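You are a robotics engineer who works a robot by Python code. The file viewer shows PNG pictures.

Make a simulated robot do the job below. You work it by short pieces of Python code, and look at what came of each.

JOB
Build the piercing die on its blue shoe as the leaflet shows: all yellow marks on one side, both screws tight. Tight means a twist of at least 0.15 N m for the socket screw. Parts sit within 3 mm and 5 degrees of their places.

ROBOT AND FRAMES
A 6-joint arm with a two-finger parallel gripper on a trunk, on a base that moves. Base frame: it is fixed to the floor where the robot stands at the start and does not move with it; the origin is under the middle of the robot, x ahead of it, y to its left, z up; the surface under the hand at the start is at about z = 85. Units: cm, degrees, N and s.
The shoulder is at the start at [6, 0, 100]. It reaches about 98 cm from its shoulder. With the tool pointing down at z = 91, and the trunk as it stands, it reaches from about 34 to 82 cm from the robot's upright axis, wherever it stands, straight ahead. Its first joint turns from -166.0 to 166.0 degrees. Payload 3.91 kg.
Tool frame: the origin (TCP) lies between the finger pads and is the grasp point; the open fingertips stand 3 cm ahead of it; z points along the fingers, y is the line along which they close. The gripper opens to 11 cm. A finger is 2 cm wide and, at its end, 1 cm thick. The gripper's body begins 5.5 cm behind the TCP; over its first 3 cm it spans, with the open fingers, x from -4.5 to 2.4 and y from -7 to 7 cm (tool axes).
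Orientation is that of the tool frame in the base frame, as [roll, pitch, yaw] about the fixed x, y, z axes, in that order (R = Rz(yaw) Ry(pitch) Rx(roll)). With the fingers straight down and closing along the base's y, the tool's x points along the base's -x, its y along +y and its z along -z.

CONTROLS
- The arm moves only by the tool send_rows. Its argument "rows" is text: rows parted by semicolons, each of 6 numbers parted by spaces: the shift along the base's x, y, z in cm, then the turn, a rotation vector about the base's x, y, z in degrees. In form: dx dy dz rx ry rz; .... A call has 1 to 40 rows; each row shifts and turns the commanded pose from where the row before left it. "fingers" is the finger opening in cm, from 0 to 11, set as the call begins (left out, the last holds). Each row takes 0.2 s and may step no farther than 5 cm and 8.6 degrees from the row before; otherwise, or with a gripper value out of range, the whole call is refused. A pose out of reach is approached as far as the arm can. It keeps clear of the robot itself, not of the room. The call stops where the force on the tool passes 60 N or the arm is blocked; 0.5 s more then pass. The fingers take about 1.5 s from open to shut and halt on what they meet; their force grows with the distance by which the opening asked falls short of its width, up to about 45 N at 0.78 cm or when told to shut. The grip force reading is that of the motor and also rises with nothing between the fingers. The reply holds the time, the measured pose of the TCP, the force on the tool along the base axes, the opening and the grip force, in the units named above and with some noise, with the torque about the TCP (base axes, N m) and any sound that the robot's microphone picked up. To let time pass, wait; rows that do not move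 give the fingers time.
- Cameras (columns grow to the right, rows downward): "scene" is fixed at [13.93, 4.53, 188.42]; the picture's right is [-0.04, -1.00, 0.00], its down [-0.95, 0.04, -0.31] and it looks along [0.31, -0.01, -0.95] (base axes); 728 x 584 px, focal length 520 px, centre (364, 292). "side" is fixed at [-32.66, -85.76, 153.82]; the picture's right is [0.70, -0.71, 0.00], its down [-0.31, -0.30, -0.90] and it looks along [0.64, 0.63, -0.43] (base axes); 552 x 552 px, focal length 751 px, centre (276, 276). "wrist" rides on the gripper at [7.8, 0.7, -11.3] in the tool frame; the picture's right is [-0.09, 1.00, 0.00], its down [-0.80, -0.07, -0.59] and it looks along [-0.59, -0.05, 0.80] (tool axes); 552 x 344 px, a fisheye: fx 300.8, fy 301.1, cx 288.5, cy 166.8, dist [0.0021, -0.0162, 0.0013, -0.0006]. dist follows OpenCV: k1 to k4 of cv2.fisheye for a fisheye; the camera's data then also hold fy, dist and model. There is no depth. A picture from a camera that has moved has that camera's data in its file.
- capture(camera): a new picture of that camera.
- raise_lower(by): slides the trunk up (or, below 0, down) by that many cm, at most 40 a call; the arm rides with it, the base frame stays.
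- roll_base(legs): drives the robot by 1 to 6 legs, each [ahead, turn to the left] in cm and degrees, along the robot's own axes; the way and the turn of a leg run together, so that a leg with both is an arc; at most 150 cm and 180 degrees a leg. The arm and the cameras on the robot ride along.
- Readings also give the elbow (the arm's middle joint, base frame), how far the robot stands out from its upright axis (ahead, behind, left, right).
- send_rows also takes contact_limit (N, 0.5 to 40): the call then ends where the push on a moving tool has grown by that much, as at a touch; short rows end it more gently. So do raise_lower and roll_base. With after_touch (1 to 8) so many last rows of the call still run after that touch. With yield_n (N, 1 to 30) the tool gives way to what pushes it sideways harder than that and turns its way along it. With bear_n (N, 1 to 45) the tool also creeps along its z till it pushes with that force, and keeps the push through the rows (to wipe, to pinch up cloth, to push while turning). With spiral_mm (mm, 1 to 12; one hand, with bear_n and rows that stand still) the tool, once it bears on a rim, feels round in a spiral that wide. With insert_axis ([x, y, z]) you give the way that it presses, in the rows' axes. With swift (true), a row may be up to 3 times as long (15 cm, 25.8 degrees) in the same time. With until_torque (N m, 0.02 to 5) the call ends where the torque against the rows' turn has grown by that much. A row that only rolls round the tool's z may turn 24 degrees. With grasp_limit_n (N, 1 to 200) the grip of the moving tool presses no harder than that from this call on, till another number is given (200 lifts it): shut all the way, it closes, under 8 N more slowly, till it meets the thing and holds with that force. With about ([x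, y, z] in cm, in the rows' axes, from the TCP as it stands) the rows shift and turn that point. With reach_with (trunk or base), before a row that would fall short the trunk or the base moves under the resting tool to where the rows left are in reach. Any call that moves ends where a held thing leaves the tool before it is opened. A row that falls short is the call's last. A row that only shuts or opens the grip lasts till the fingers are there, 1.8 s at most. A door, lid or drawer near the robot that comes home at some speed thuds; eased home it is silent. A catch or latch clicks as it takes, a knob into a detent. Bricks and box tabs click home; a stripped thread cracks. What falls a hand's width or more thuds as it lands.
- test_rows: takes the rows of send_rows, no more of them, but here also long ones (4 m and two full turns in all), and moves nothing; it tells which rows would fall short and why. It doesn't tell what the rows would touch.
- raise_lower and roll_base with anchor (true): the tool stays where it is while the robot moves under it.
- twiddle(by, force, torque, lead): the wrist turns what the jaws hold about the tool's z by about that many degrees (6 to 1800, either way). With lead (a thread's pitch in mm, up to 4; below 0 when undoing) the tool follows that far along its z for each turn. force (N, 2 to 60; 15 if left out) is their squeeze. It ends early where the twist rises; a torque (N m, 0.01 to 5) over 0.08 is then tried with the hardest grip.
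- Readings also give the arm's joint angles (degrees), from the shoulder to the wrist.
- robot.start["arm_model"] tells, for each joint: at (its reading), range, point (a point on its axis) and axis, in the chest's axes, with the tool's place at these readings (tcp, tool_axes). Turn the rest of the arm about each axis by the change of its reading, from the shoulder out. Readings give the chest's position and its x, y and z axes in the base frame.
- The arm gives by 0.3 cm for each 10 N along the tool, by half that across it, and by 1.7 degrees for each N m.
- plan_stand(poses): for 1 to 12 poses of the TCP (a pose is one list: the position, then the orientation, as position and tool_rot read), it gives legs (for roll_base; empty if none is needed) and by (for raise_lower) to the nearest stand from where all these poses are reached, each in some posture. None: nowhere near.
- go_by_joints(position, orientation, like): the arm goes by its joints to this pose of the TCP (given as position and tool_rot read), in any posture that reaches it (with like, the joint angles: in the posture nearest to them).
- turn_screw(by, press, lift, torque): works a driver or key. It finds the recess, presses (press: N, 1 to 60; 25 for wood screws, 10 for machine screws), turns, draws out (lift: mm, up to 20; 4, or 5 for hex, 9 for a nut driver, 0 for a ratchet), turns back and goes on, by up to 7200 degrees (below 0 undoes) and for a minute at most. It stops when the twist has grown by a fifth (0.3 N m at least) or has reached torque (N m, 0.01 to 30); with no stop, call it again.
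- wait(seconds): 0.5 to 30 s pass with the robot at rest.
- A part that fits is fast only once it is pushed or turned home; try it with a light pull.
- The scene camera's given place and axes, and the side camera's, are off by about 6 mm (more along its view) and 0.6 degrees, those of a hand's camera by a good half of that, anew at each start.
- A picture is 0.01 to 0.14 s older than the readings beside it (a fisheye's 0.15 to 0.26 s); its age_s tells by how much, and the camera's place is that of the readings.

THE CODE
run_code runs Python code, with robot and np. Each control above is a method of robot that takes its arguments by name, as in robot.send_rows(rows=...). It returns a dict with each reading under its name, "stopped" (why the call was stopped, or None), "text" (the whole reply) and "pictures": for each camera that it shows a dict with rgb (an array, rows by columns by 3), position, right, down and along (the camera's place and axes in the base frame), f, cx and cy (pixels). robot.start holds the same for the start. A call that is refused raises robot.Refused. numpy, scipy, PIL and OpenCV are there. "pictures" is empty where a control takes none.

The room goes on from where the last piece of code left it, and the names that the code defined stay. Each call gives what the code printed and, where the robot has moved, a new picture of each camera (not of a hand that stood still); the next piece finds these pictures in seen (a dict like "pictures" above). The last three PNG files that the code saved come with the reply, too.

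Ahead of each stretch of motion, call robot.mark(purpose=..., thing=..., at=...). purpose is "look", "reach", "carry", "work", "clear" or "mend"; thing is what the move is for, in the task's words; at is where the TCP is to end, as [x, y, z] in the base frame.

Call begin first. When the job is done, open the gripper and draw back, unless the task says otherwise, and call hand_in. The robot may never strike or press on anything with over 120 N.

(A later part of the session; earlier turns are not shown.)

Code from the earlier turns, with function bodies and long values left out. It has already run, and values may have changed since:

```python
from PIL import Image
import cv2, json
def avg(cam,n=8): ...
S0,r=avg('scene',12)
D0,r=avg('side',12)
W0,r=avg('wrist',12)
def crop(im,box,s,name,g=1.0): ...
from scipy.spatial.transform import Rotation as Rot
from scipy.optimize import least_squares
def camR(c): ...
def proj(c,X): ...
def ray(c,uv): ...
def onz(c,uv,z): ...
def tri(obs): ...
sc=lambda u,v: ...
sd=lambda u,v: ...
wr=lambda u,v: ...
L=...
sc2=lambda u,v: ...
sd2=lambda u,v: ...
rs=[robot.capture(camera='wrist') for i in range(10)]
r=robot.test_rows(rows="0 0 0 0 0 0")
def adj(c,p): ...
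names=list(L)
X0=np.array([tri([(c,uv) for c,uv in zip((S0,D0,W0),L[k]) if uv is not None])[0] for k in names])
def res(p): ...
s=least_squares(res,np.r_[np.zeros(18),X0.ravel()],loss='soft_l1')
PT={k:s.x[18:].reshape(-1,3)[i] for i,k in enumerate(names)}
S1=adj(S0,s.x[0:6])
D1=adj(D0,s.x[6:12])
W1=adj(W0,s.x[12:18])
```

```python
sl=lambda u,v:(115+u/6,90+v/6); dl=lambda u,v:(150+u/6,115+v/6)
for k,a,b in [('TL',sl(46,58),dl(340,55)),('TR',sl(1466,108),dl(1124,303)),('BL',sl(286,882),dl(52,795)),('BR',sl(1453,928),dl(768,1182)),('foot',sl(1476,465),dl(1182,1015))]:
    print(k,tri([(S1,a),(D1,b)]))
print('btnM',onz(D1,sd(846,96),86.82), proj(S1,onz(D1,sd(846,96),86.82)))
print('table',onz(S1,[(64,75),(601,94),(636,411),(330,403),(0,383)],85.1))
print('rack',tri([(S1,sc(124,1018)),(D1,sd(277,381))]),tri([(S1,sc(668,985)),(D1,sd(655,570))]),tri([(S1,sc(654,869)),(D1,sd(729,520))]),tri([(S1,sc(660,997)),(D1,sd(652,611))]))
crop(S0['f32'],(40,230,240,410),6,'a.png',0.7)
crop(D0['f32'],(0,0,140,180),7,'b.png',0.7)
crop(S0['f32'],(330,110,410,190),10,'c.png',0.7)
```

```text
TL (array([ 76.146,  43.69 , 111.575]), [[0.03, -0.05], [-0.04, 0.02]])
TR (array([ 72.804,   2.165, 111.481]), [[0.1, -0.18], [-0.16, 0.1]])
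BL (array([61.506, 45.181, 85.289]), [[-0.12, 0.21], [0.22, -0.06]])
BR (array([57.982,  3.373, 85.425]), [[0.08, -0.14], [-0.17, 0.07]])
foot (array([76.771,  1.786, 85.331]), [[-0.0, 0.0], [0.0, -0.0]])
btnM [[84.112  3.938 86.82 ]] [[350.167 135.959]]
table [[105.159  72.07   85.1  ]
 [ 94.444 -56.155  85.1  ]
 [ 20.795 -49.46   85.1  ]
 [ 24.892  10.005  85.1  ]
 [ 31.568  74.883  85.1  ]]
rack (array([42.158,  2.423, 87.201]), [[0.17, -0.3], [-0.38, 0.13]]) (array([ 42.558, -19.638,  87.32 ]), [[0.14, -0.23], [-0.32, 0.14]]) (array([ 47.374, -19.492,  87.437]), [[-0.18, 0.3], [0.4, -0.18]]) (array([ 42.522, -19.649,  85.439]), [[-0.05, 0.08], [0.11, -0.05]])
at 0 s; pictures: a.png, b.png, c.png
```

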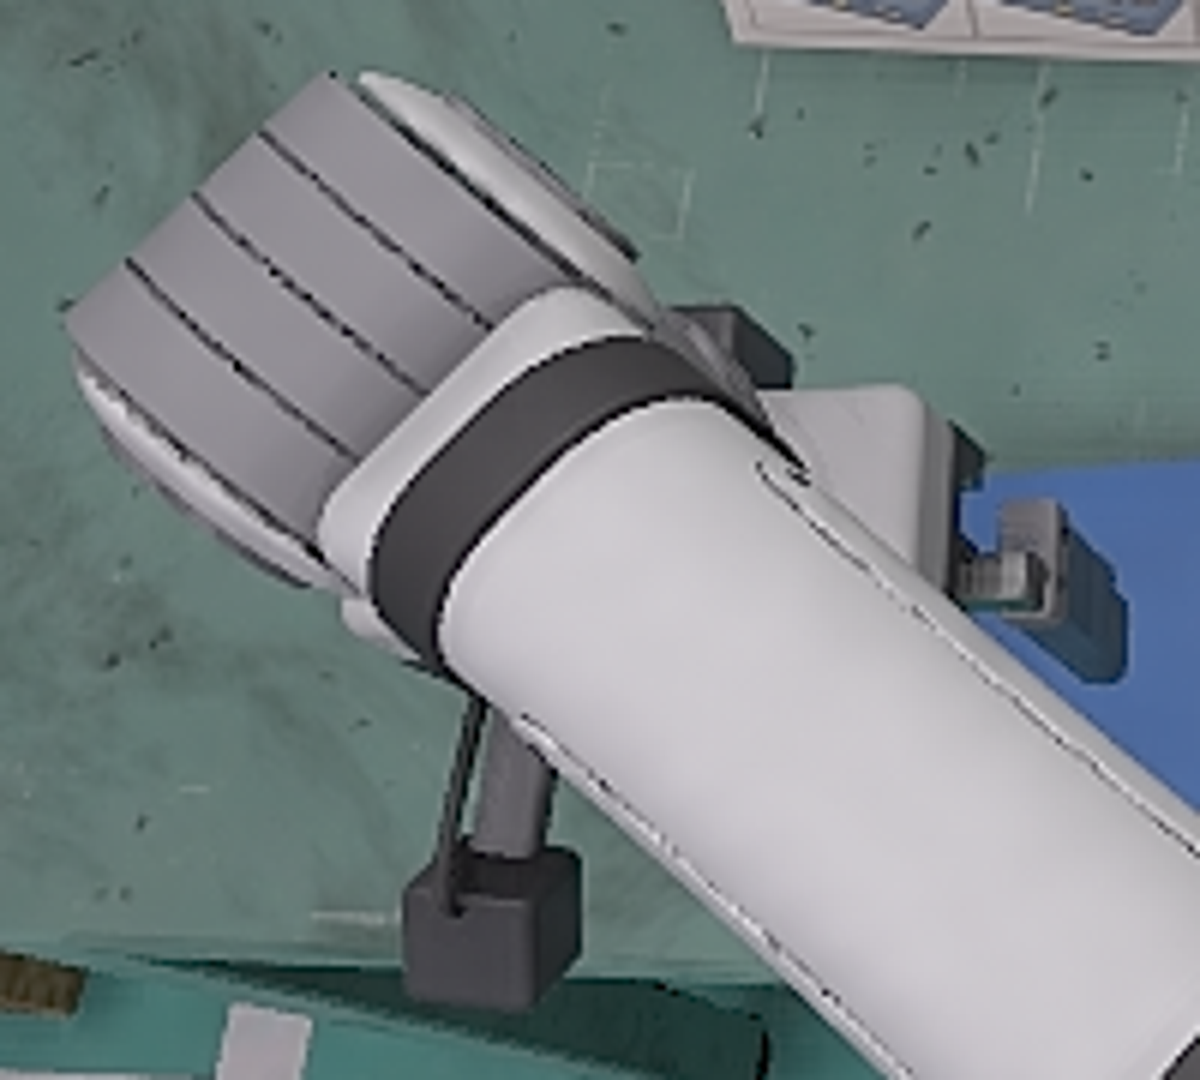

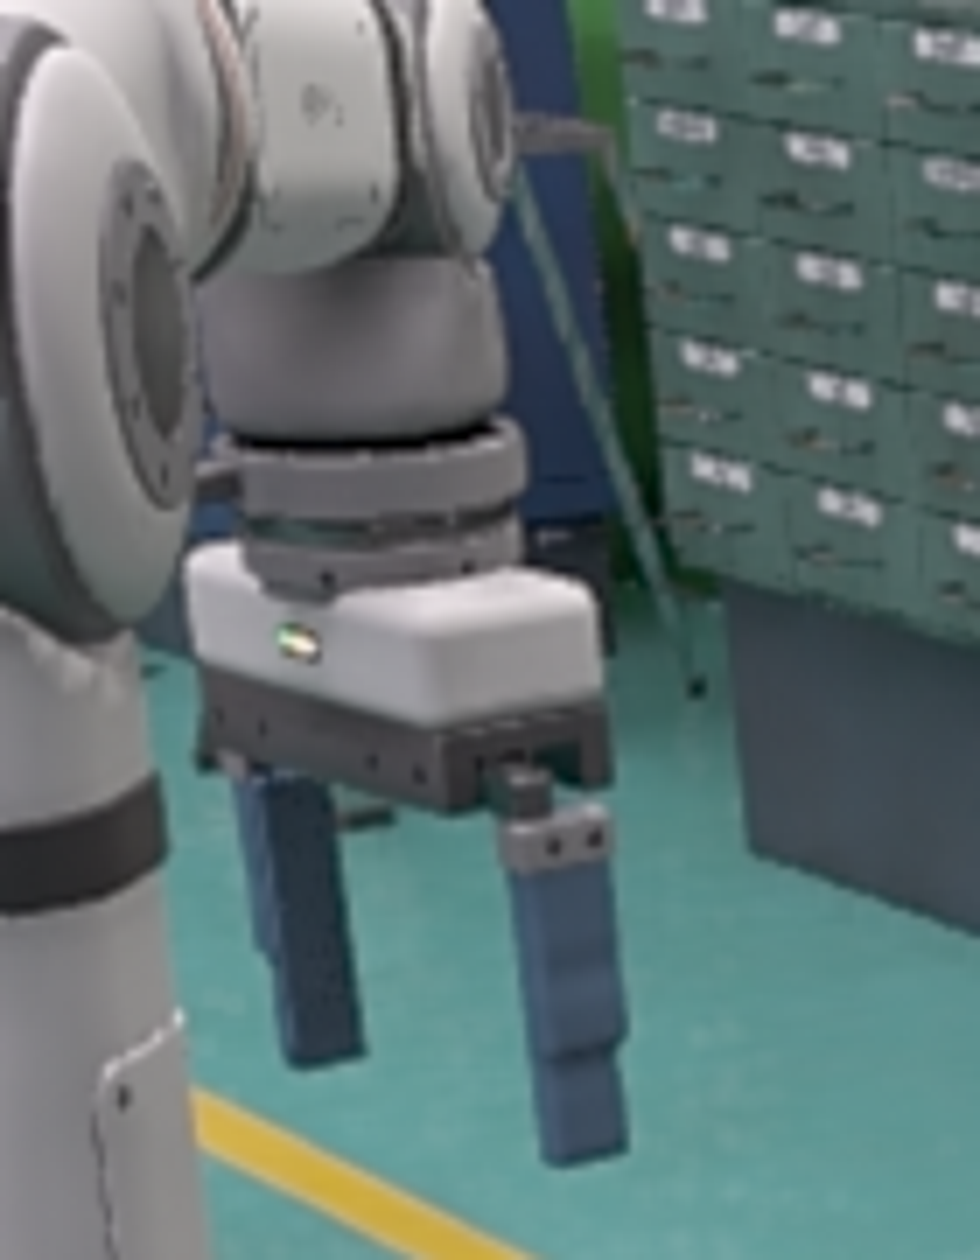

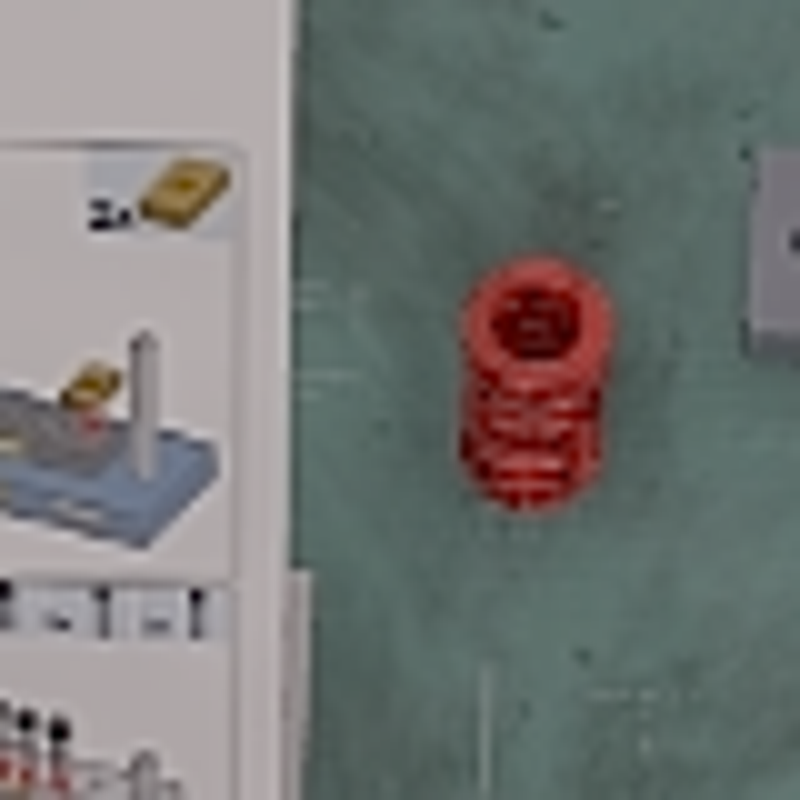

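```python
crop(S0['f32'],(240,380,520,584),5,'a.png',0.7)
crop(D0['f32'],(0,300,240,552),5,'b.png',0.7)
def Rdown(psi,tilt=0):
    # psi: azimuth (deg) of tool x (camera side); tilt>0 leans the wrist toward the camera side
    R0=np.array([[1,0,0],[0,-1,0],[0,0,-1.]])
    return Rot.from_euler('z',psi,degrees=True).as_matrix()@Rot.from_euler('y',tilt,degrees=True).as_matrix()@R0
def eul(R): return Rot.from_matrix(R).as_euler('xyz',degrees=True)
def Rof(e): return Rot.from_euler('xyz',e,degrees=True).as_matrix()
CUR={'p':np.array(robot.start['position'],float),'R':Rof(robot.start['tool_rot'])}
def rowtxt(rows): return '; '.join(' '.join('%.4f'%v for v in r) for r in rows)
def test(p,R,via=None):
    rows=[];pp,RR=CUR['p'],CUR['R']
    for q,Q in (via or [])+[(p,R)]:
        rows.append(np.r_[np.array(q)-pp,np.degrees(Rot.from_matrix(Q@RR.T).as_rotvec())]); pp,RR=np.array(q,float),Q
    return robot.test_rows(rows=rowtxt(rows))['text']
mid=lambda psi:[([50,0,110],Rdown(psi))]
for k,p,psi,t in [('dw',[45,-15,93],180,0),('die',[58,-41.5,88.4],180,0),('btnS',[37.3,3.4,88.4],180,0),('btnM',[84.1,3.9,88.4],270,0),('btnM30',[84.1,2.4,88.2],270,30),('btnMout',[83.1,3.9,88.4],180,20),
  ('brN',[29,-14.5,88.3],140,0),('brF',[72.2,-29.1,88.3],200,0),('strip',[83.8,-15.2,88.3],264,0),('sprN',[30.7,-1.8,90.5],180,0),('sprN2',[30.7,-1.8,90.5],270,0),('sprF',[80,-3.3,90.5],270,0),('key',[30,-34,88.5],90,0)]:
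    print(k,test(p,Rdown(psi,t),mid(psi)))
```

```text
dw every row is in reach
die every row is in reach
btnS every row is in reach
btnM would fall short: row 2 (row 2: the arm is stretched; short by 1.9 cm and 0.0 degrees; no clear posture reaches the last pose from here; it does with the base 10.0 cm ahead and 0.0 to the left; it does with the tool turned by [0.0, -30.0, 0.0] degrees about the base axes; with reach_with the robot looks for a place from which the rows are in reach)
btnM30 would fall short: row 2 (row 2: the arm is stretched; short by 1.9 cm and 1.0 degrees; no clear posture reaches the last pose from here; it does with the base 10.0 cm ahead and 0.0 to the left; it does with the tool turned by [0.0, -26.0, -15.0] degrees about the base axes; with reach_with the robot looks for a place from which the rows are in reach)
btnMout every row is in reach
brN would fall short: row 2 (row 2: joint 3 at its end (1 is at the shoulder); short by 1.8 cm and 0.0 degrees; the last pose is in reach with the trunk moved by -5.0 cm; with reach_with the robot looks for a place from which the rows are in reach)
brF every row is in reach
strip would fall short: row 2 (row 2: the arm is stretched; short by 3.3 cm and 0.0 degrees; no clear posture reaches the last pose from here; it does with the base 10.0 cm ahead and 0.0 to the left; it does with the tool turned by [-3.0, -30.0, 0.0] degrees about the base axes; with reach_with the robot looks for a place from which the rows are in reach)
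sprN would fall short: row 2 (row 2: joint 3 at its end (1 is at the shoulder); short by 2.4 cm and 0.0 degrees; the last pose is in reach with the trunk moved by -5.0 cm; with reach_with the robot looks for a place from which the rows are in reach)
sprN2 would fall short: row 2 (row 2: joint 3 at its end (1 is at the shoulder); short by 2.5 cm and 0.0 degrees; the last pose is in reach with the trunk moved by -5.0 cm; with reach_with the robot looks for a place from which the rows are in reach)
sprF every row is in reach
key every row is in reach
at 0 s; pictures: scene, wrist, side, a.png, b.png
```

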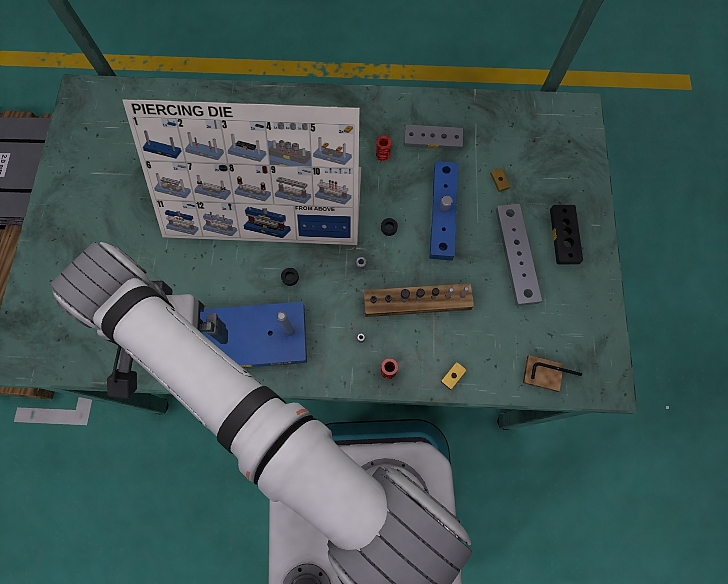

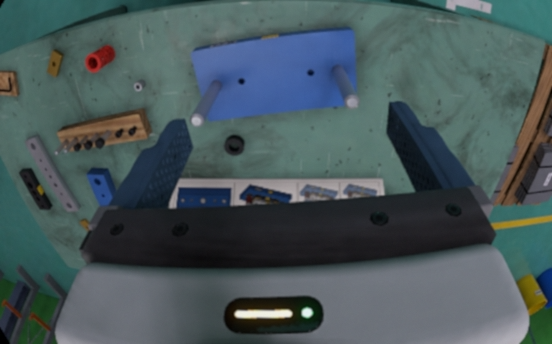

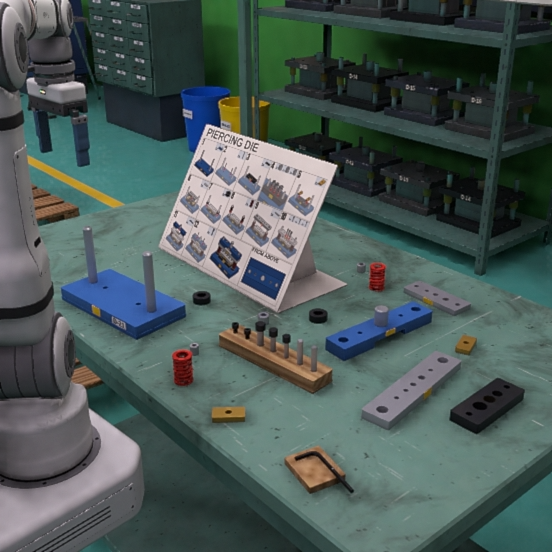

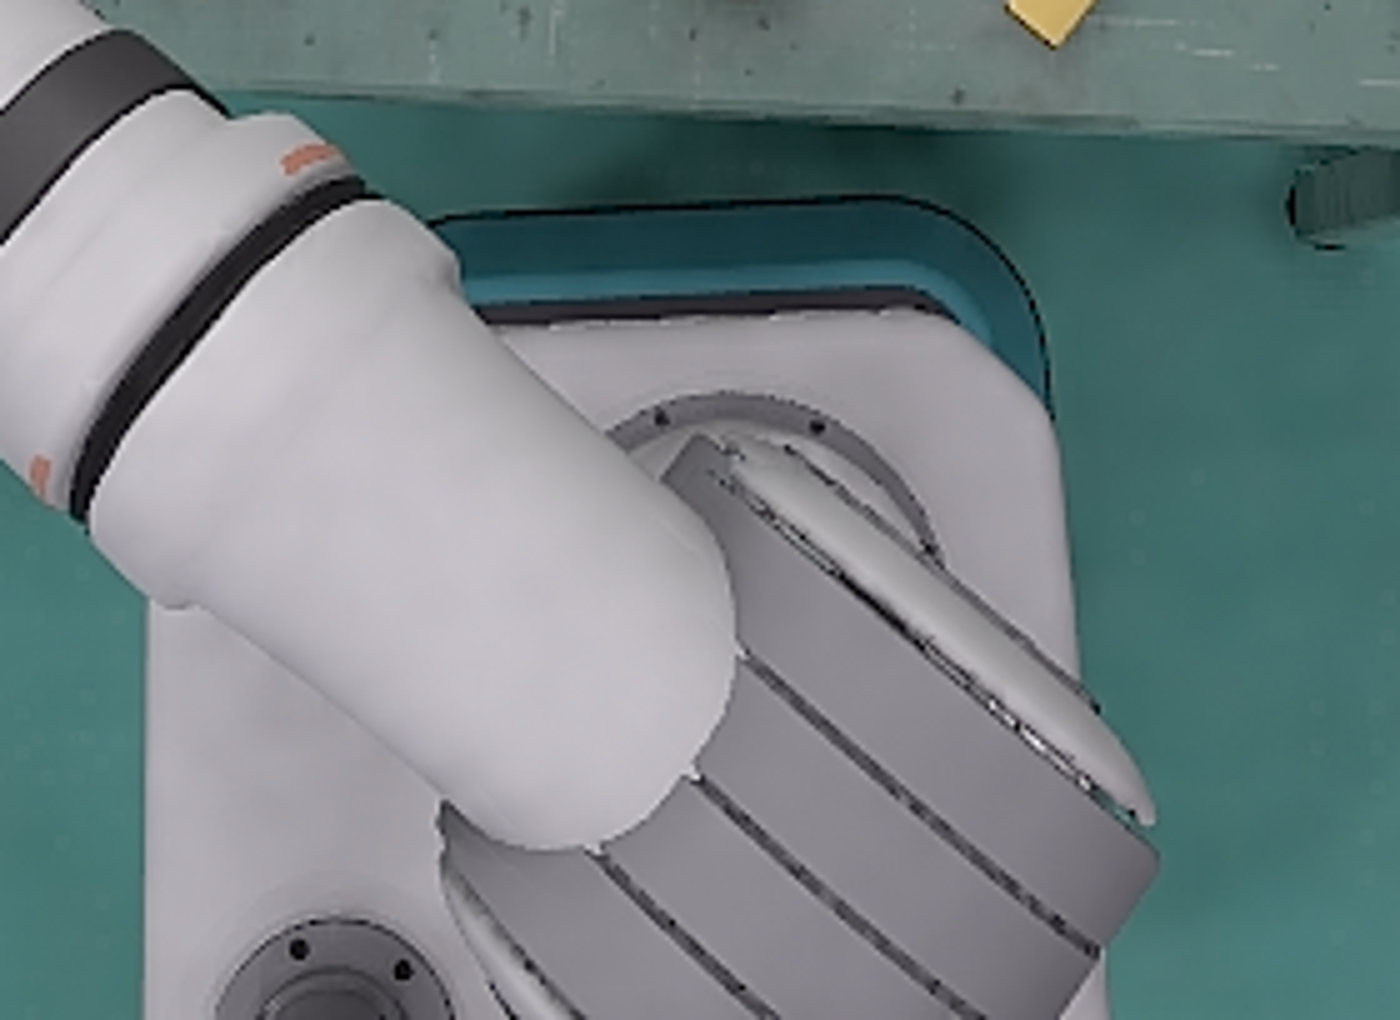

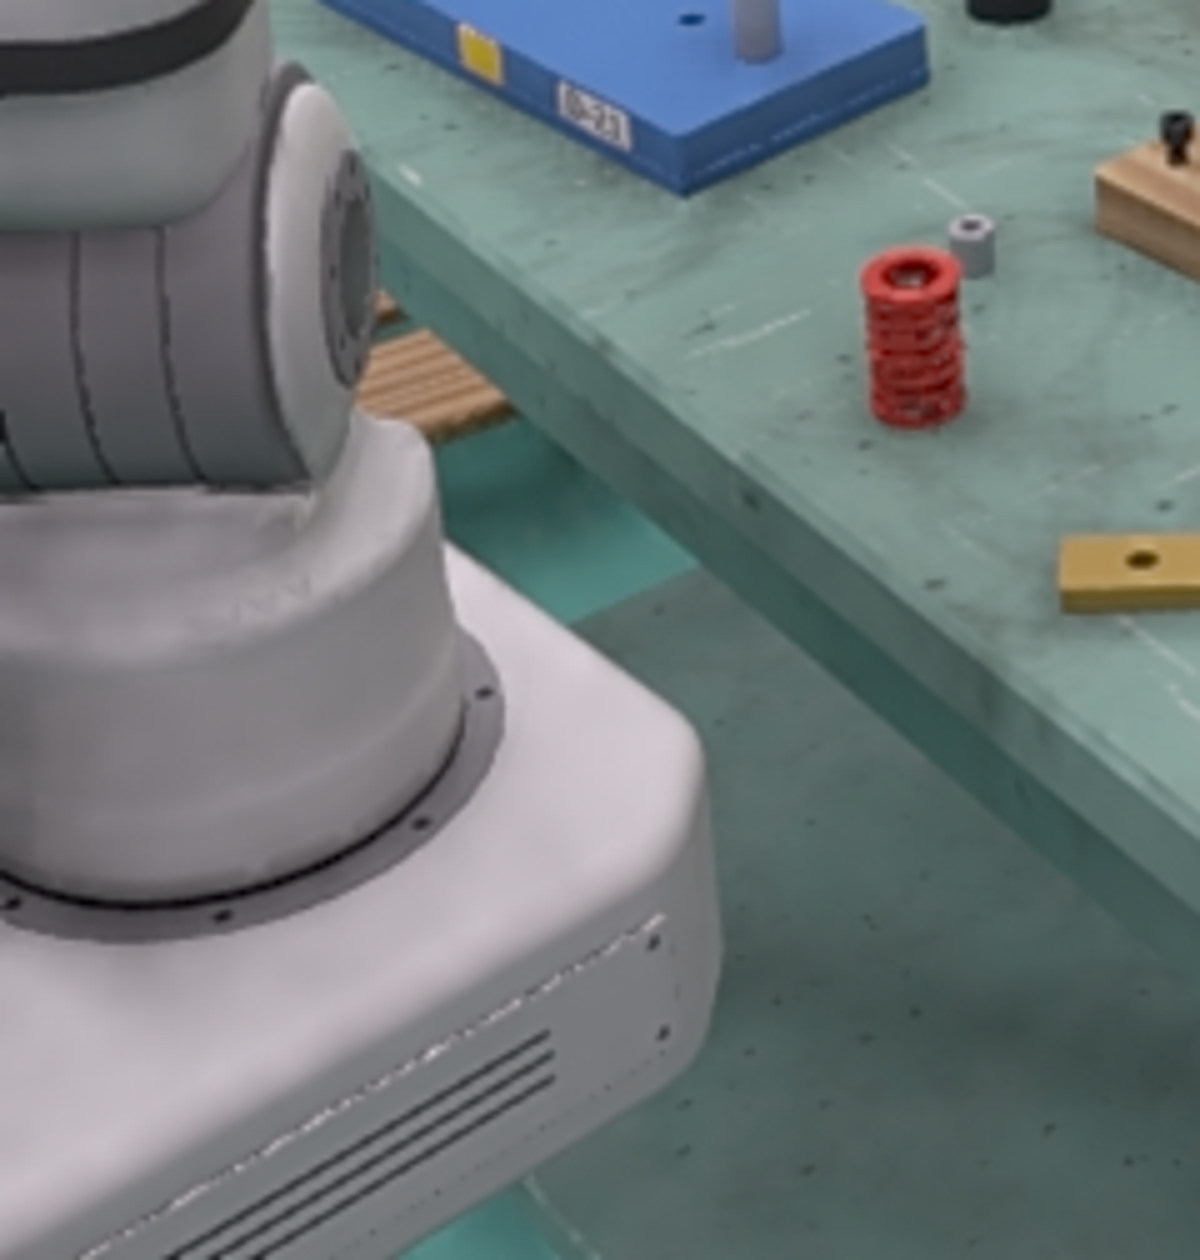

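```python
def onplane(c,uv,n,d):
    r=ray(c,uv); n=np.array(n,float); t=(d-c['position']@n)/(r@n); return c['position']+r*t[:,None]
p0=np.array([31.6,29.0,119.13]); R0=Rdown(180)
T=lambda X:(np.atleast_2d(X)-p0)@R0
s3=lambda u,v:(40+u/6,230+v/6); d3=lambda u,v:(u/7,v/7)
print('connector on x=-4.5',T(onplane(S1,[s3(735,307),s3(792,365),s3(670,308)],[1,0,0],36.1)))
print('body corner low far',T(tri([(S1,s3(985,452)),(D1,d3(612,780))])[0]),tri([(S1,s3(985,452)),(D1,d3(612,780))])[1])
print('finger tip outer',T(tri([(S1,s3(1127,610)),(D1,d3(628,1152))])[0]),tri([(S1,s3(1127,610)),(D1,d3(628,1152))])[1])
print('finger tip outer2',T(tri([(S1,s3(1120,680)),(D1,d3(548,1166))])[0]),tri([(S1,s3(1120,680)),(D1,d3(548,1166))])[1])
print('mount',T(tri([(S1,s3(1057,502)),(D1,d3(606,810))])[0]),tri([(S1,s3(1057,502)),(D1,d3(606,810))])[1])
print('cam box at z',T(onz(S1,[s3(405,900),s3(535,900),s3(530,1005),s3(410,1000)],133)),T(onz(S1,[s3(582,850),s3(582,945)],130.2)))
for X in [(-4.5,0,-5.5),(-4.5,0,-8.5),(-4.5,-2,-7)]: print(X,proj(D1,p0+R0@np.array(X))*7,(proj(S1,p0+R0@np.array(X))-[40,230])*6)
# finger corners in wrist image
crop(W0['f32'],(80,90,220,250),7,'a.png',0.55)
crop(W0['f32'],(370,80,510,240),7,'b.png',0.55)
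for sy in(-1,1):
  for x in(1,-1):
    for y in (5.5,6.5):
        u=proj(W1,p0+R0@np.array([x,sy*y,3.0]))[0]; print(sy,x,y,u,(u-([80,90] if sy<0 else [370,80]))*7)
```

```text
connector on x=-4.5 [[-4.5   -1.143 -8.633]
 [-4.5   -0.977 -4.793]
 [-4.5    0.148 -8.729]]
body corner low far [[-2.039 -5.538 -5.747]] [[-0.08, 0.13], [0.12, -0.02]]
finger tip outer [[-0.68  -6.512  2.849]] [[0.16, -0.28], [-0.27, 0.05]]
finger tip outer2 [[ 1.189 -6.337  2.788]] [[-0.52, 0.93], [0.89, -0.14]]
mount [[-0.925 -7.02  -5.476]] [[-0.19, 0.33], [0.29, -0.05]]
cam box at z [[  8.273   1.801 -13.87 ]
 [  8.371  -0.49  -13.87 ]
 [ 10.206  -0.576 -13.87 ]
 [ 10.029   1.527 -13.87 ]] [[  7.017  -0.048 -11.07 ]
 [  8.783  -0.206 -11.07 ]]
(-4.5, 0, -5.5) [[575.725 736.985]] [[734.827 356.679]]
(-4.5, 0, -8.5) [[561.691 613.805]] [[681.517 311.336]]
(-4.5, -2, -7) [[613.934 687.916]] [[804.359 330.683]]
-1 1 5.5 [186.96  119.576] [748.723 207.03 ]
-1 1 6.5 [170.968 121.592] [636.778 221.142]
-1 -1 5.5 [195.644 149.497] [809.506 416.48 ]
-1 -1 6.5 [180.32  150.923] [702.241 426.464]
1 1 5.5 [387.721 103.735] [124.044 166.145]
1 1 6.5 [404.894 103.191] [244.256 162.338]
1 -1 5.5 [384.956 135.532] [104.69  388.721]
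1 -1 6.5 [401.234 134.647] [218.639 382.529]
at 0 s; pictures: a.png, b.png
```

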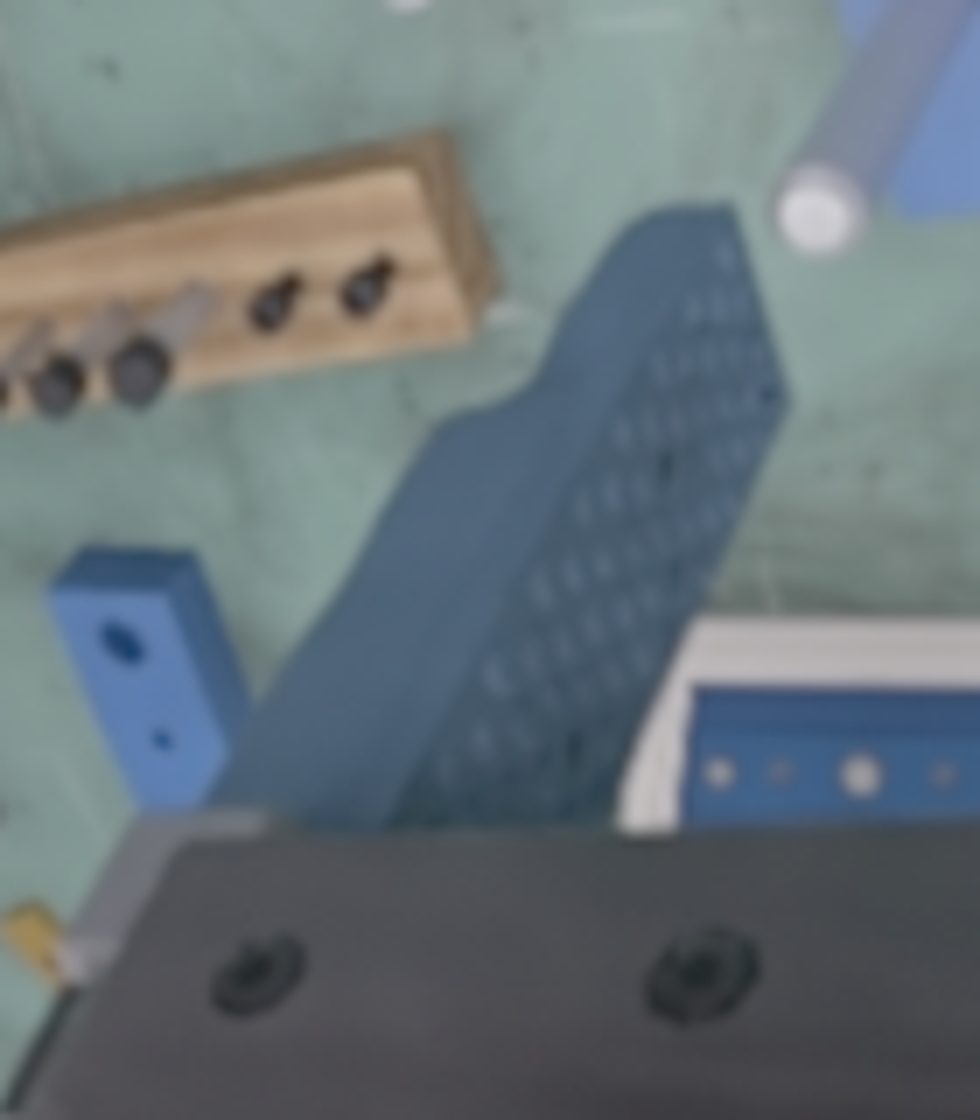

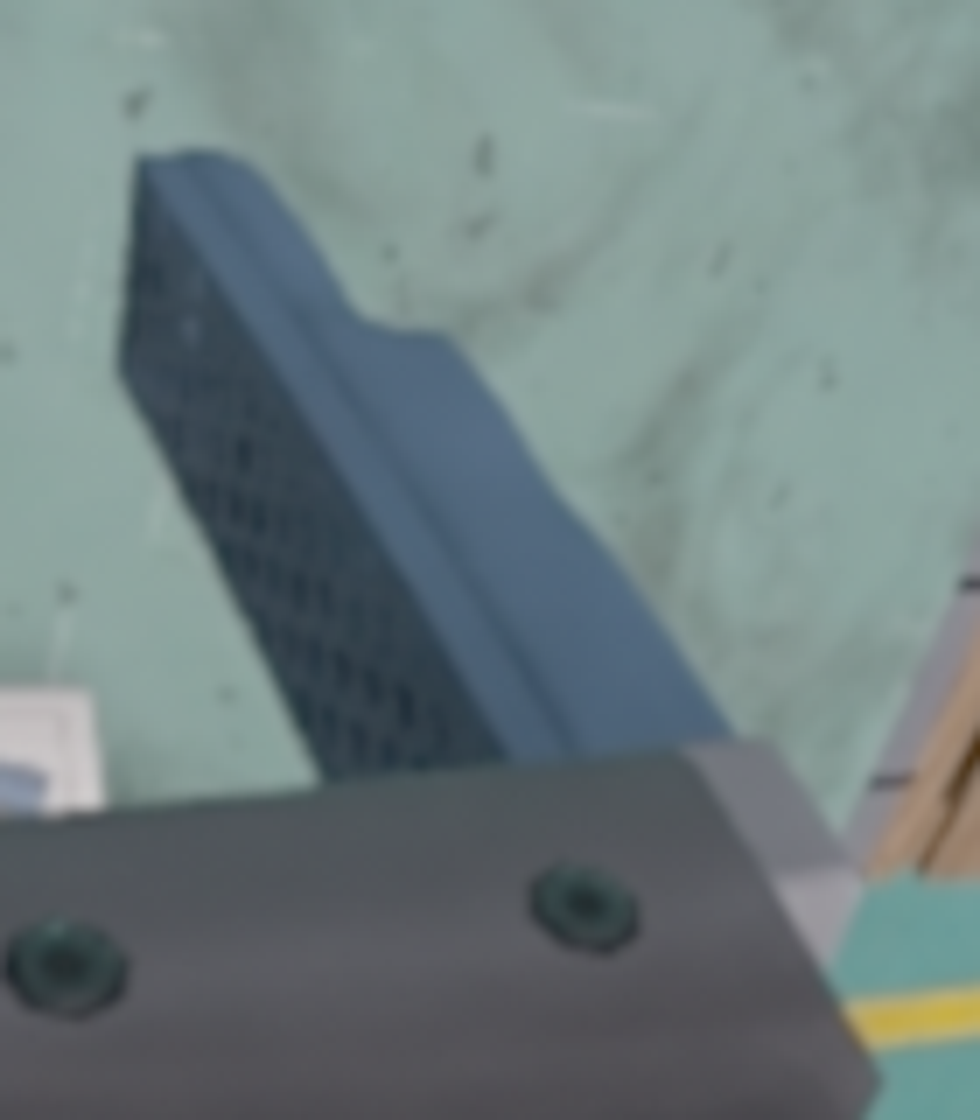

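```python
def Rq(q):
    R=Rdown(q[3],q[4])
    return R@Rot.from_euler('x',q[5],degrees=True).as_matrix() if len(q)>5 else R
LOG=[]; VIEWS={}
CMD=np.r_[robot.start['position'],180.,0,0]
def show(r):
    print('t',r.get('clock'),'p',r.get('position'),'rot',r.get('tool_rot'),'F',r.get('contact_force'),'T',r.get('ft_torque'),'open',r.get('opening'),'gf',r.get('gripper_force'),'stop',r.get('stopped'))
def plan(wps,v=4.2,w=8.0,acc=1.4,rad=5.0,start=None,vend=None):
    Q=[np.array(CMD if start is None else start,float)]+[np.r_[q,np.zeros(6-len(q))].astype(float) for q in wps]
    pts=[Q[0]]
    for i in range(1,len(Q)):
        if i<len(Q)-1:
            la=np.linalg.norm((Q[i]-Q[i-1])[:3]); lb=np.linalg.norm((Q[i+1]-Q[i])[:3])
            rr=rad[i-1] if np.ndim(rad) else rad
            a=Q[i]+(Q[i-1]-Q[i])*min(.5,rr/max(la,1e-6)); b=Q[i]+(Q[i+1]-Q[i])*min(.5,rr/max(lb,1e-6))
            pts+=list(np.linspace(pts[-1],a,60)[1:])
            pts+=[(1-t)**2*a+2*t*(1-t)*Q[i]+t*t*b for t in np.linspace(0,1,40)[1:]]
        else: pts+=list(np.linspace(pts[-1],Q[i],60)[1:])
    pts=np.array(pts); d=np.diff(pts,axis=0)
    ds=np.maximum(np.linalg.norm(d[:,:3],axis=1),np.linalg.norm(d[:,3:],axis=1)*v/w)+1e-9
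    s=np.r_[0,np.cumsum(ds)]; Lq=s[-1]
    sg=np.linspace(0,Lq,2001); sm=(sg[1:]+sg[:-1])/2
    vv=np.minimum(v,np.minimum(np.sqrt(2*acc*sm),np.sqrt(2*(vend or acc)*(Lq-sm))))
    t=np.r_[0,np.cumsum(np.diff(sg)/vv)]; n=max(1,int(np.ceil(t[-1])))
    ss=np.interp(np.linspace(0,t[-1],n+1),t,sg)
    return np.array([np.interp(ss,s,pts[:,k]) for k in range(6)]).T
def torows(QQ):
    return [np.r_[QQ[i+1,:3]-QQ[i,:3],np.degrees(Rot.from_matrix(Rq(QQ[i+1])@Rq(QQ[i]).T).as_rotvec())] for i in range(len(QQ)-1)]
def go(wps,fingers=None,still=0,chk=True,v=4.2,w=8.0,acc=1.4,rad=5.0,vend=None,**kw):
    global CMD,LAST
    QQ=plan(wps,v,w,acc,rad,vend=vend); rows=torows(QQ)+[np.zeros(6)]*still
    assert len(rows)<=40,len(rows)
    if chk:
        t=robot.test_rows(rows=rowtxt(rows))['text']
        if 'every row is in reach' not in t: raise Exception(t)
    if fingers is not None: kw['fingers']=fingers
    r=robot.send_rows(rows=rowtxt(rows),**kw); LAST=r; CMD=QQ[-1].copy(); LOG.append((CMD.copy(),{k:v for k,v in r.items() if k!='pictures'},{k:v for k,v in r['pictures'].get('wrist',{}).items() if k!='rgb'})); show(r); return r
robot.mark(purpose='reach',thing='stand from which all parts of the die are in reach',at=[36.1,29,119.1])
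r=robot.roll_base(legs=[[4.5,0]]); print(r['text'])
Wb,_=avg('wrist',10); print({k:v for k,v in Wb.items() if k not in('rgb','f32')})
```

```text
clock: 3.1
position: [34.85, 29.06, 119.07]
tool_rot: [-179.9, 0.0, -179.9]
contact_force: [1.1, -0.8, 0.4]
ft_torque: [0.0, 0.01, -0.01]
opening: 11.01
gripper_force: 0.0
joint angles: [-48.5, -3.2, 0.0, 99.9, 0.0, 83.3, 48.5]
elbow: [10.32, 1.0, 140.45]
trunk travel left (down, up): [-42.5, 18.5]
robot x, y, heading: [3.51, 0.14, 0.1]
stands out: [37.1, 26.0, 36.0, 26.3]
chest position: [3.22, 0.14, 99.96]
chest axes: [[1.0, 0.0, 0.0], [0.0, 1.0, 0.0], [0.0, 0.0, 1.0]]
stops so far: 1
stopped in leg 1: the robot was blocked (the scanner: something stands in the base's way); the commanded pose is now the measured one
{'position': array([ 27.12,  29.8 , 130.4 ]), 'right': array([ 0.087,  0.996, -0.001]), 'down': array([ 0.8  , -0.069,  0.595]), 'along': array([ 0.593, -0.053, -0.803]), 'f': 300.8, 'cx': 288.5, 'cy': 166.8, 'fy': 301.1, 'dist': array([ 0.002, -0.016,  0.001, -0.001]), 'model': 'fisheye', 'age_s': 0.201, 'std': np.float32(4.149869)}
at 3 s; pictures: scene, wrist, side
```

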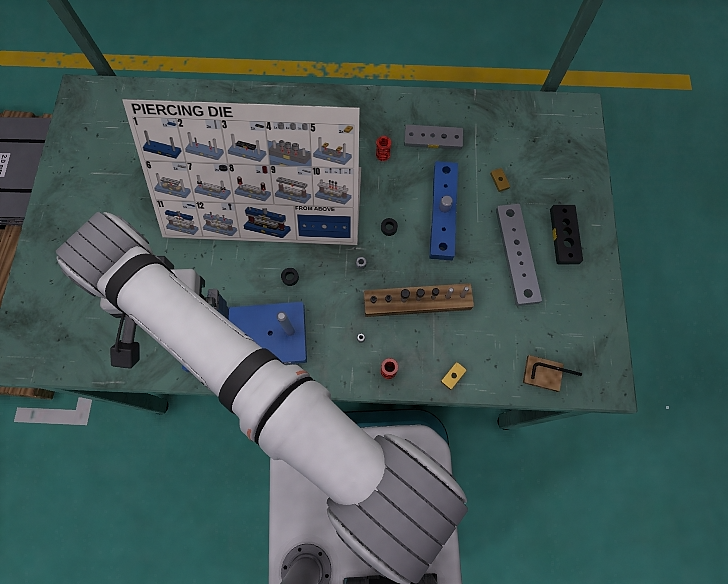

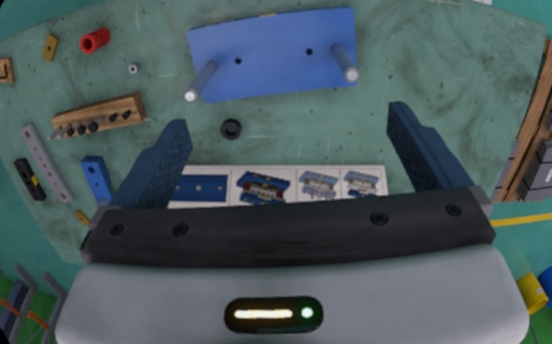

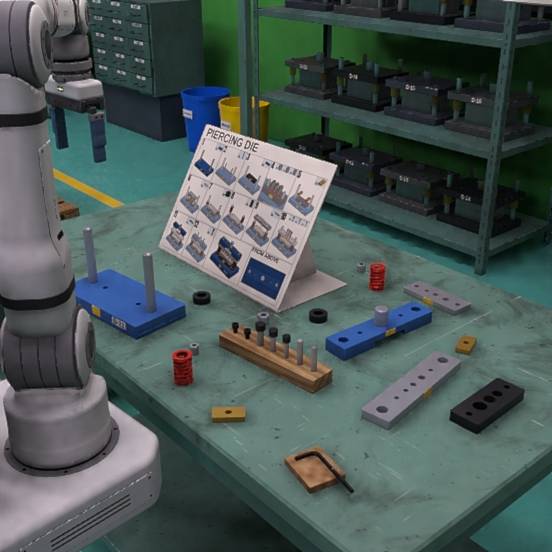

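```python
VIEWS['w0']=W0; VIEWS['wb']=Wb
CMD=np.array([34.88,29.07,119.1,180.1,0,0])
robot.mark(purpose='reach',thing='first dowel pin',at=[44.97,-17.5,93.8])
r=go([[44.97,-14,104,262],[44.97,-17.5,98.0,272]],fingers=2.6,rad=8)
print(r['text'])
def snap(name,n=10):
    p,_=avg('wrist',n); p['cmd']=CMD.copy(); p['opening']=LAST.get('opening'); VIEWS[name]=p; return p
V=snap('dw2_pre'); crop(V['f32'],(0,0,552,344),2.8,'a.png',0.7)
```

```text
t 6.7 p [44.94, -17.57, 97.67] rot [-179.8, 0.1, -87.9] F [-0.3, 1.0, 0.0] T [0.01, 0.0, -0.01] open 2.61 gf 0.1 stop None
clock: 6.7
position: [44.94, -17.57, 97.67]
tool_rot: [-179.8, 0.1, -87.9]
contact_force: [-0.3, 1.0, 0.0]
ft_torque: [0.01, 0.0, -0.01]
opening: 2.61
gripper_force: 0.1
joint angles: [26.3, 7.5, 0.0, 122.5, 0.2, 49.8, -118.5]
elbow: [17.09, -3.93, 139.26]
joints allow a turn about the tool's z of: [290.0, -50.0]
trunk travel left (down, up): [-42.5, 18.5]
robot x, y, heading: [3.51, 0.14, 0.1]
stands out: [47.4, 26.0, 26.3, 27.9]
chest position: [3.24, 0.12, 99.96]
chest axes: [[1.0, 0.0, -0.0002], [0.0, 1.0, 0.0002], [0.0002, -0.0002, 1.0]]
stops so far: 1
at 7 s; pictures: scene, wrist, side, a.png
```

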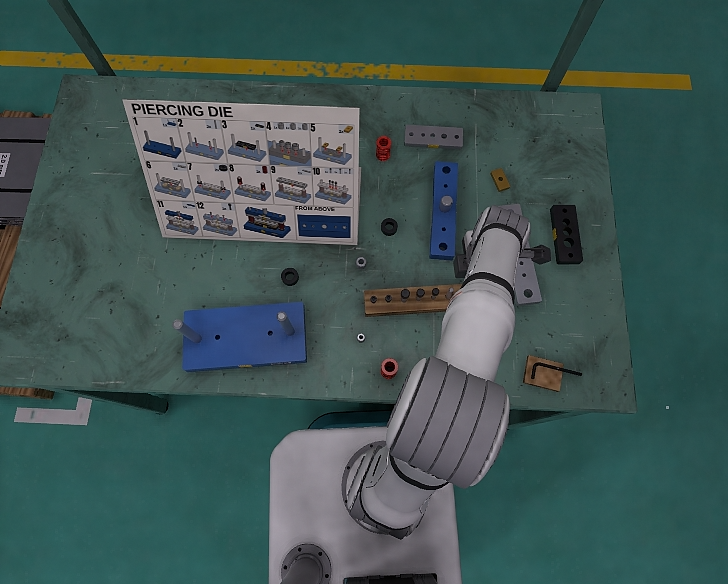

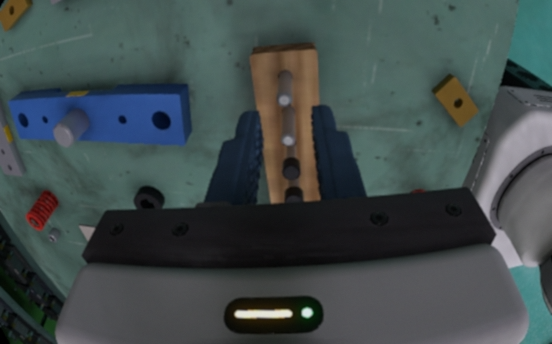

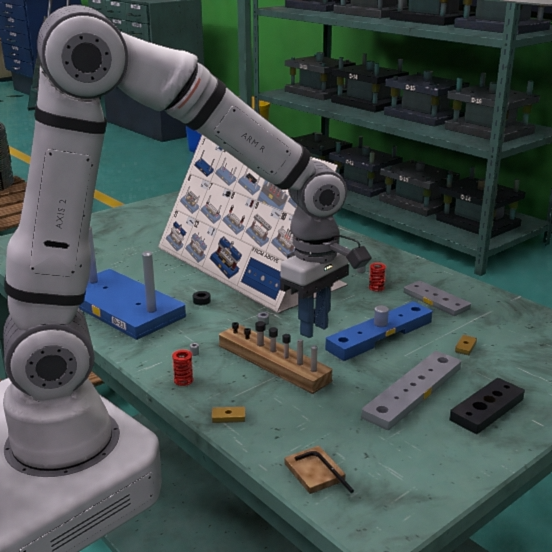

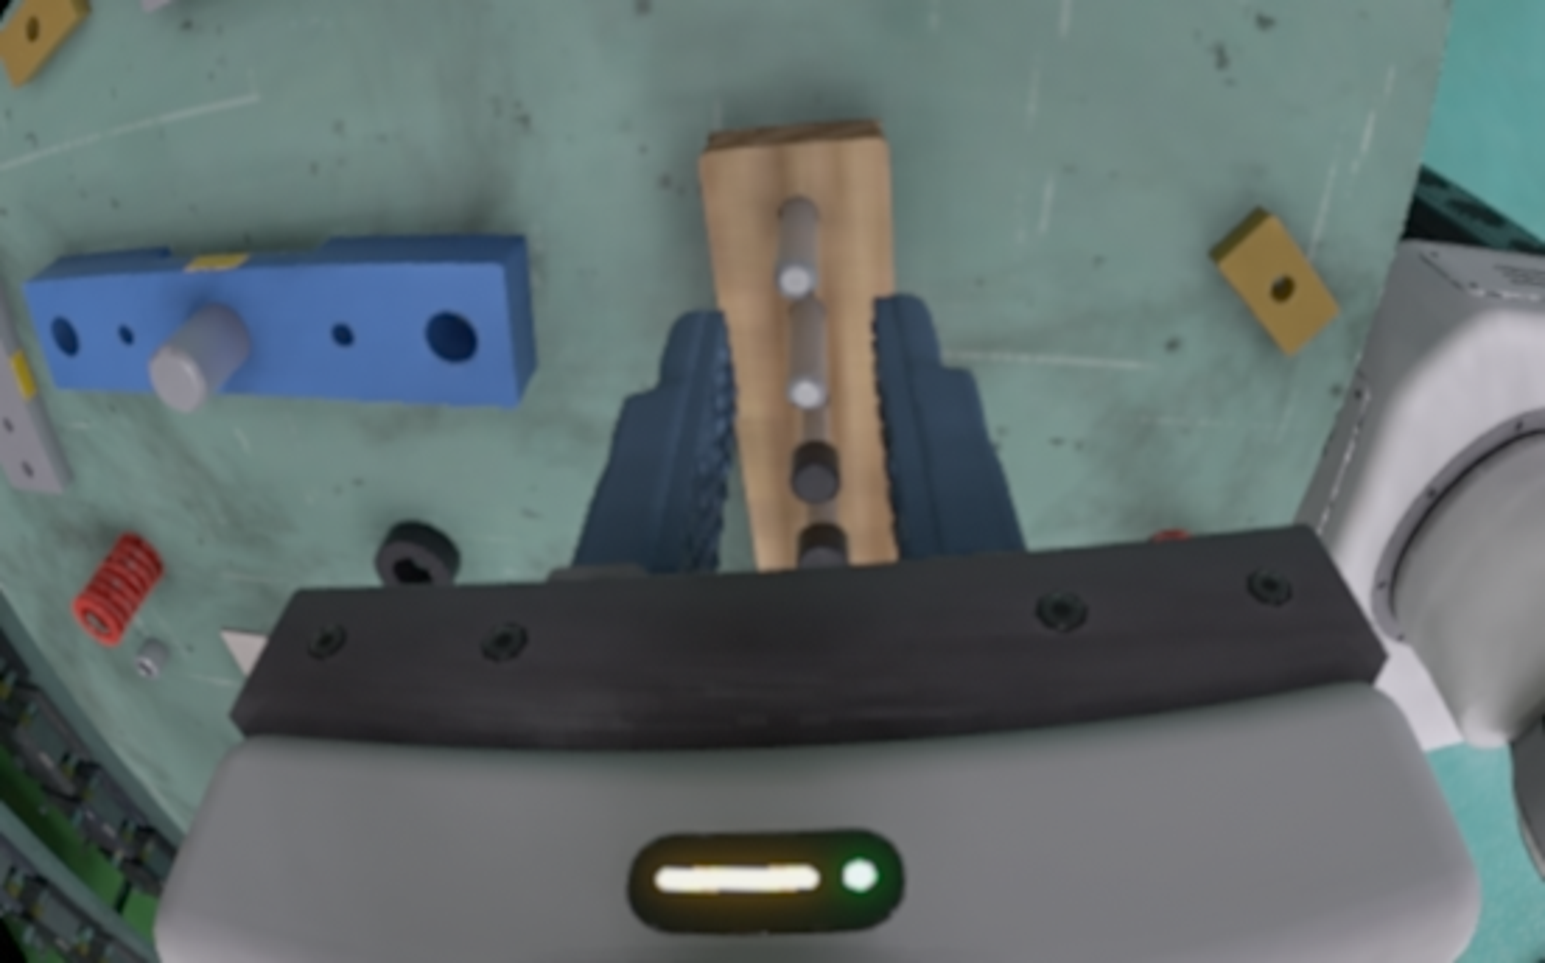

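```python
print(V['position'],LAST['pictures']['wrist']['position'],V['along'],LAST['pictures']['wrist']['along'])
for pic,rd in [(W0,robot.start),(V,LAST)]:
    Rr=Rof(rd['tool_rot']); print((pic['position']-np.array(rd['position']))@Rr, (Rr.T@camR(pic)).T.round(4))
Sa,_=avg('scene',12); Da,_=avg('side',12)
crop(Sa['f32'],(165,290,320,380),9,'a.png',0.7)
ZT=85.1
def rect(c,x0,x1,y0,y1,res=0.05,z=None,img=None):
    xs=np.arange(x1,x0,-res); ys=np.arange(y1,y0,-res)
    Y,X=np.meshgrid(ys,xs); Pw=np.c_[X.ravel(),Y.ravel(),np.full(X.size,ZT if z is None else z)]
    uv=proj(c,Pw).reshape(X.shape+(2,)).astype(np.float32)-0.5
    return cv2.remap(c['f32'] if img is None else img,uv[...,0],uv[...,1],cv2.INTER_CUBIC,borderValue=0)
def sav(im,name,g=0.7): Image.fromarray((255*(np.clip(im,0,255)/255.)**g).astype(np.uint8)).save(name)
Sa1=adj(Sa,s.x[0:6])
sav(np.hstack([rect(Sa1,22,80,-40,0,.06),rect(V,22,80,-40,0,.06)]),'b.png')
```

```text
Traceback (most recent call last):
  File "code10", line 2, in <module>
    print(V['position'],LAST['pictures']['wrist']['position'],V['along'],LAST['pictures']['wrist']['along'])
                        ~~~~~~~~~~~~~~~~^^^^^^^^^
KeyError: 'wrist'
at 7 s; pictures: none, as the robot has not moved
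```

```python
print(LAST['pictures'].keys(), V['position'], seen['wrist']['position'])
for pic,rd in [(W0,robot.start),(V,LAST)]:
    Rr=Rof(rd['tool_rot']); print((pic['position']-np.array(rd['position']))@Rr, (Rr.T@camR(pic)).T.round(4))
Sa,_=avg('scene',12); Da,_=avg('side',12)
crop(Sa['f32'],(165,290,320,380),9,'a.png',0.7)
ZT=85.1
def rect(c,x0,x1,y0,y1,res=0.05,z=None,img=None):
    xs=np.arange(x1,x0,-res); ys=np.arange(y1,y0,-res)
    Y,X=np.meshgrid(ys,xs); Pw=np.c_[X.ravel(),Y.ravel(),np.full(X.size,ZT if z is None else z)]
    uv=proj(c,Pw).reshape(X.shape+(2,)).astype(np.float32)-0.5
    return cv2.remap(c['f32'] if img is None else img,uv[...,0],uv[...,1],cv2.INTER_CUBIC,borderValue=0)
def sav(im,name,g=0.7): Image.fromarray((255*(np.clip(im,0,255)/255.)**g).astype(np.uint8)).save(name)
S1=adj(S0,s.x[0:6])
sav(np.hstack([rect(S1,22,80,-40,0,.06),rect(V,22,80,-40,0,.06)]),'b.png')
```

```text
dict_keys([]) [ 44.54 -25.44 109.09] [ 44.54 -25.44 109.09]
[  7.769   0.734 -11.281] [[-0.09   0.996 -0.002]
 [-0.801 -0.073 -0.595]
 [-0.593 -0.052  0.804]]
[  7.83    0.648 -11.436] [[-0.089  0.996  0.   ]
 [-0.801 -0.071 -0.595]
 [-0.592 -0.053  0.804]]
at 7 s; pictures: a.png, b.png
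```

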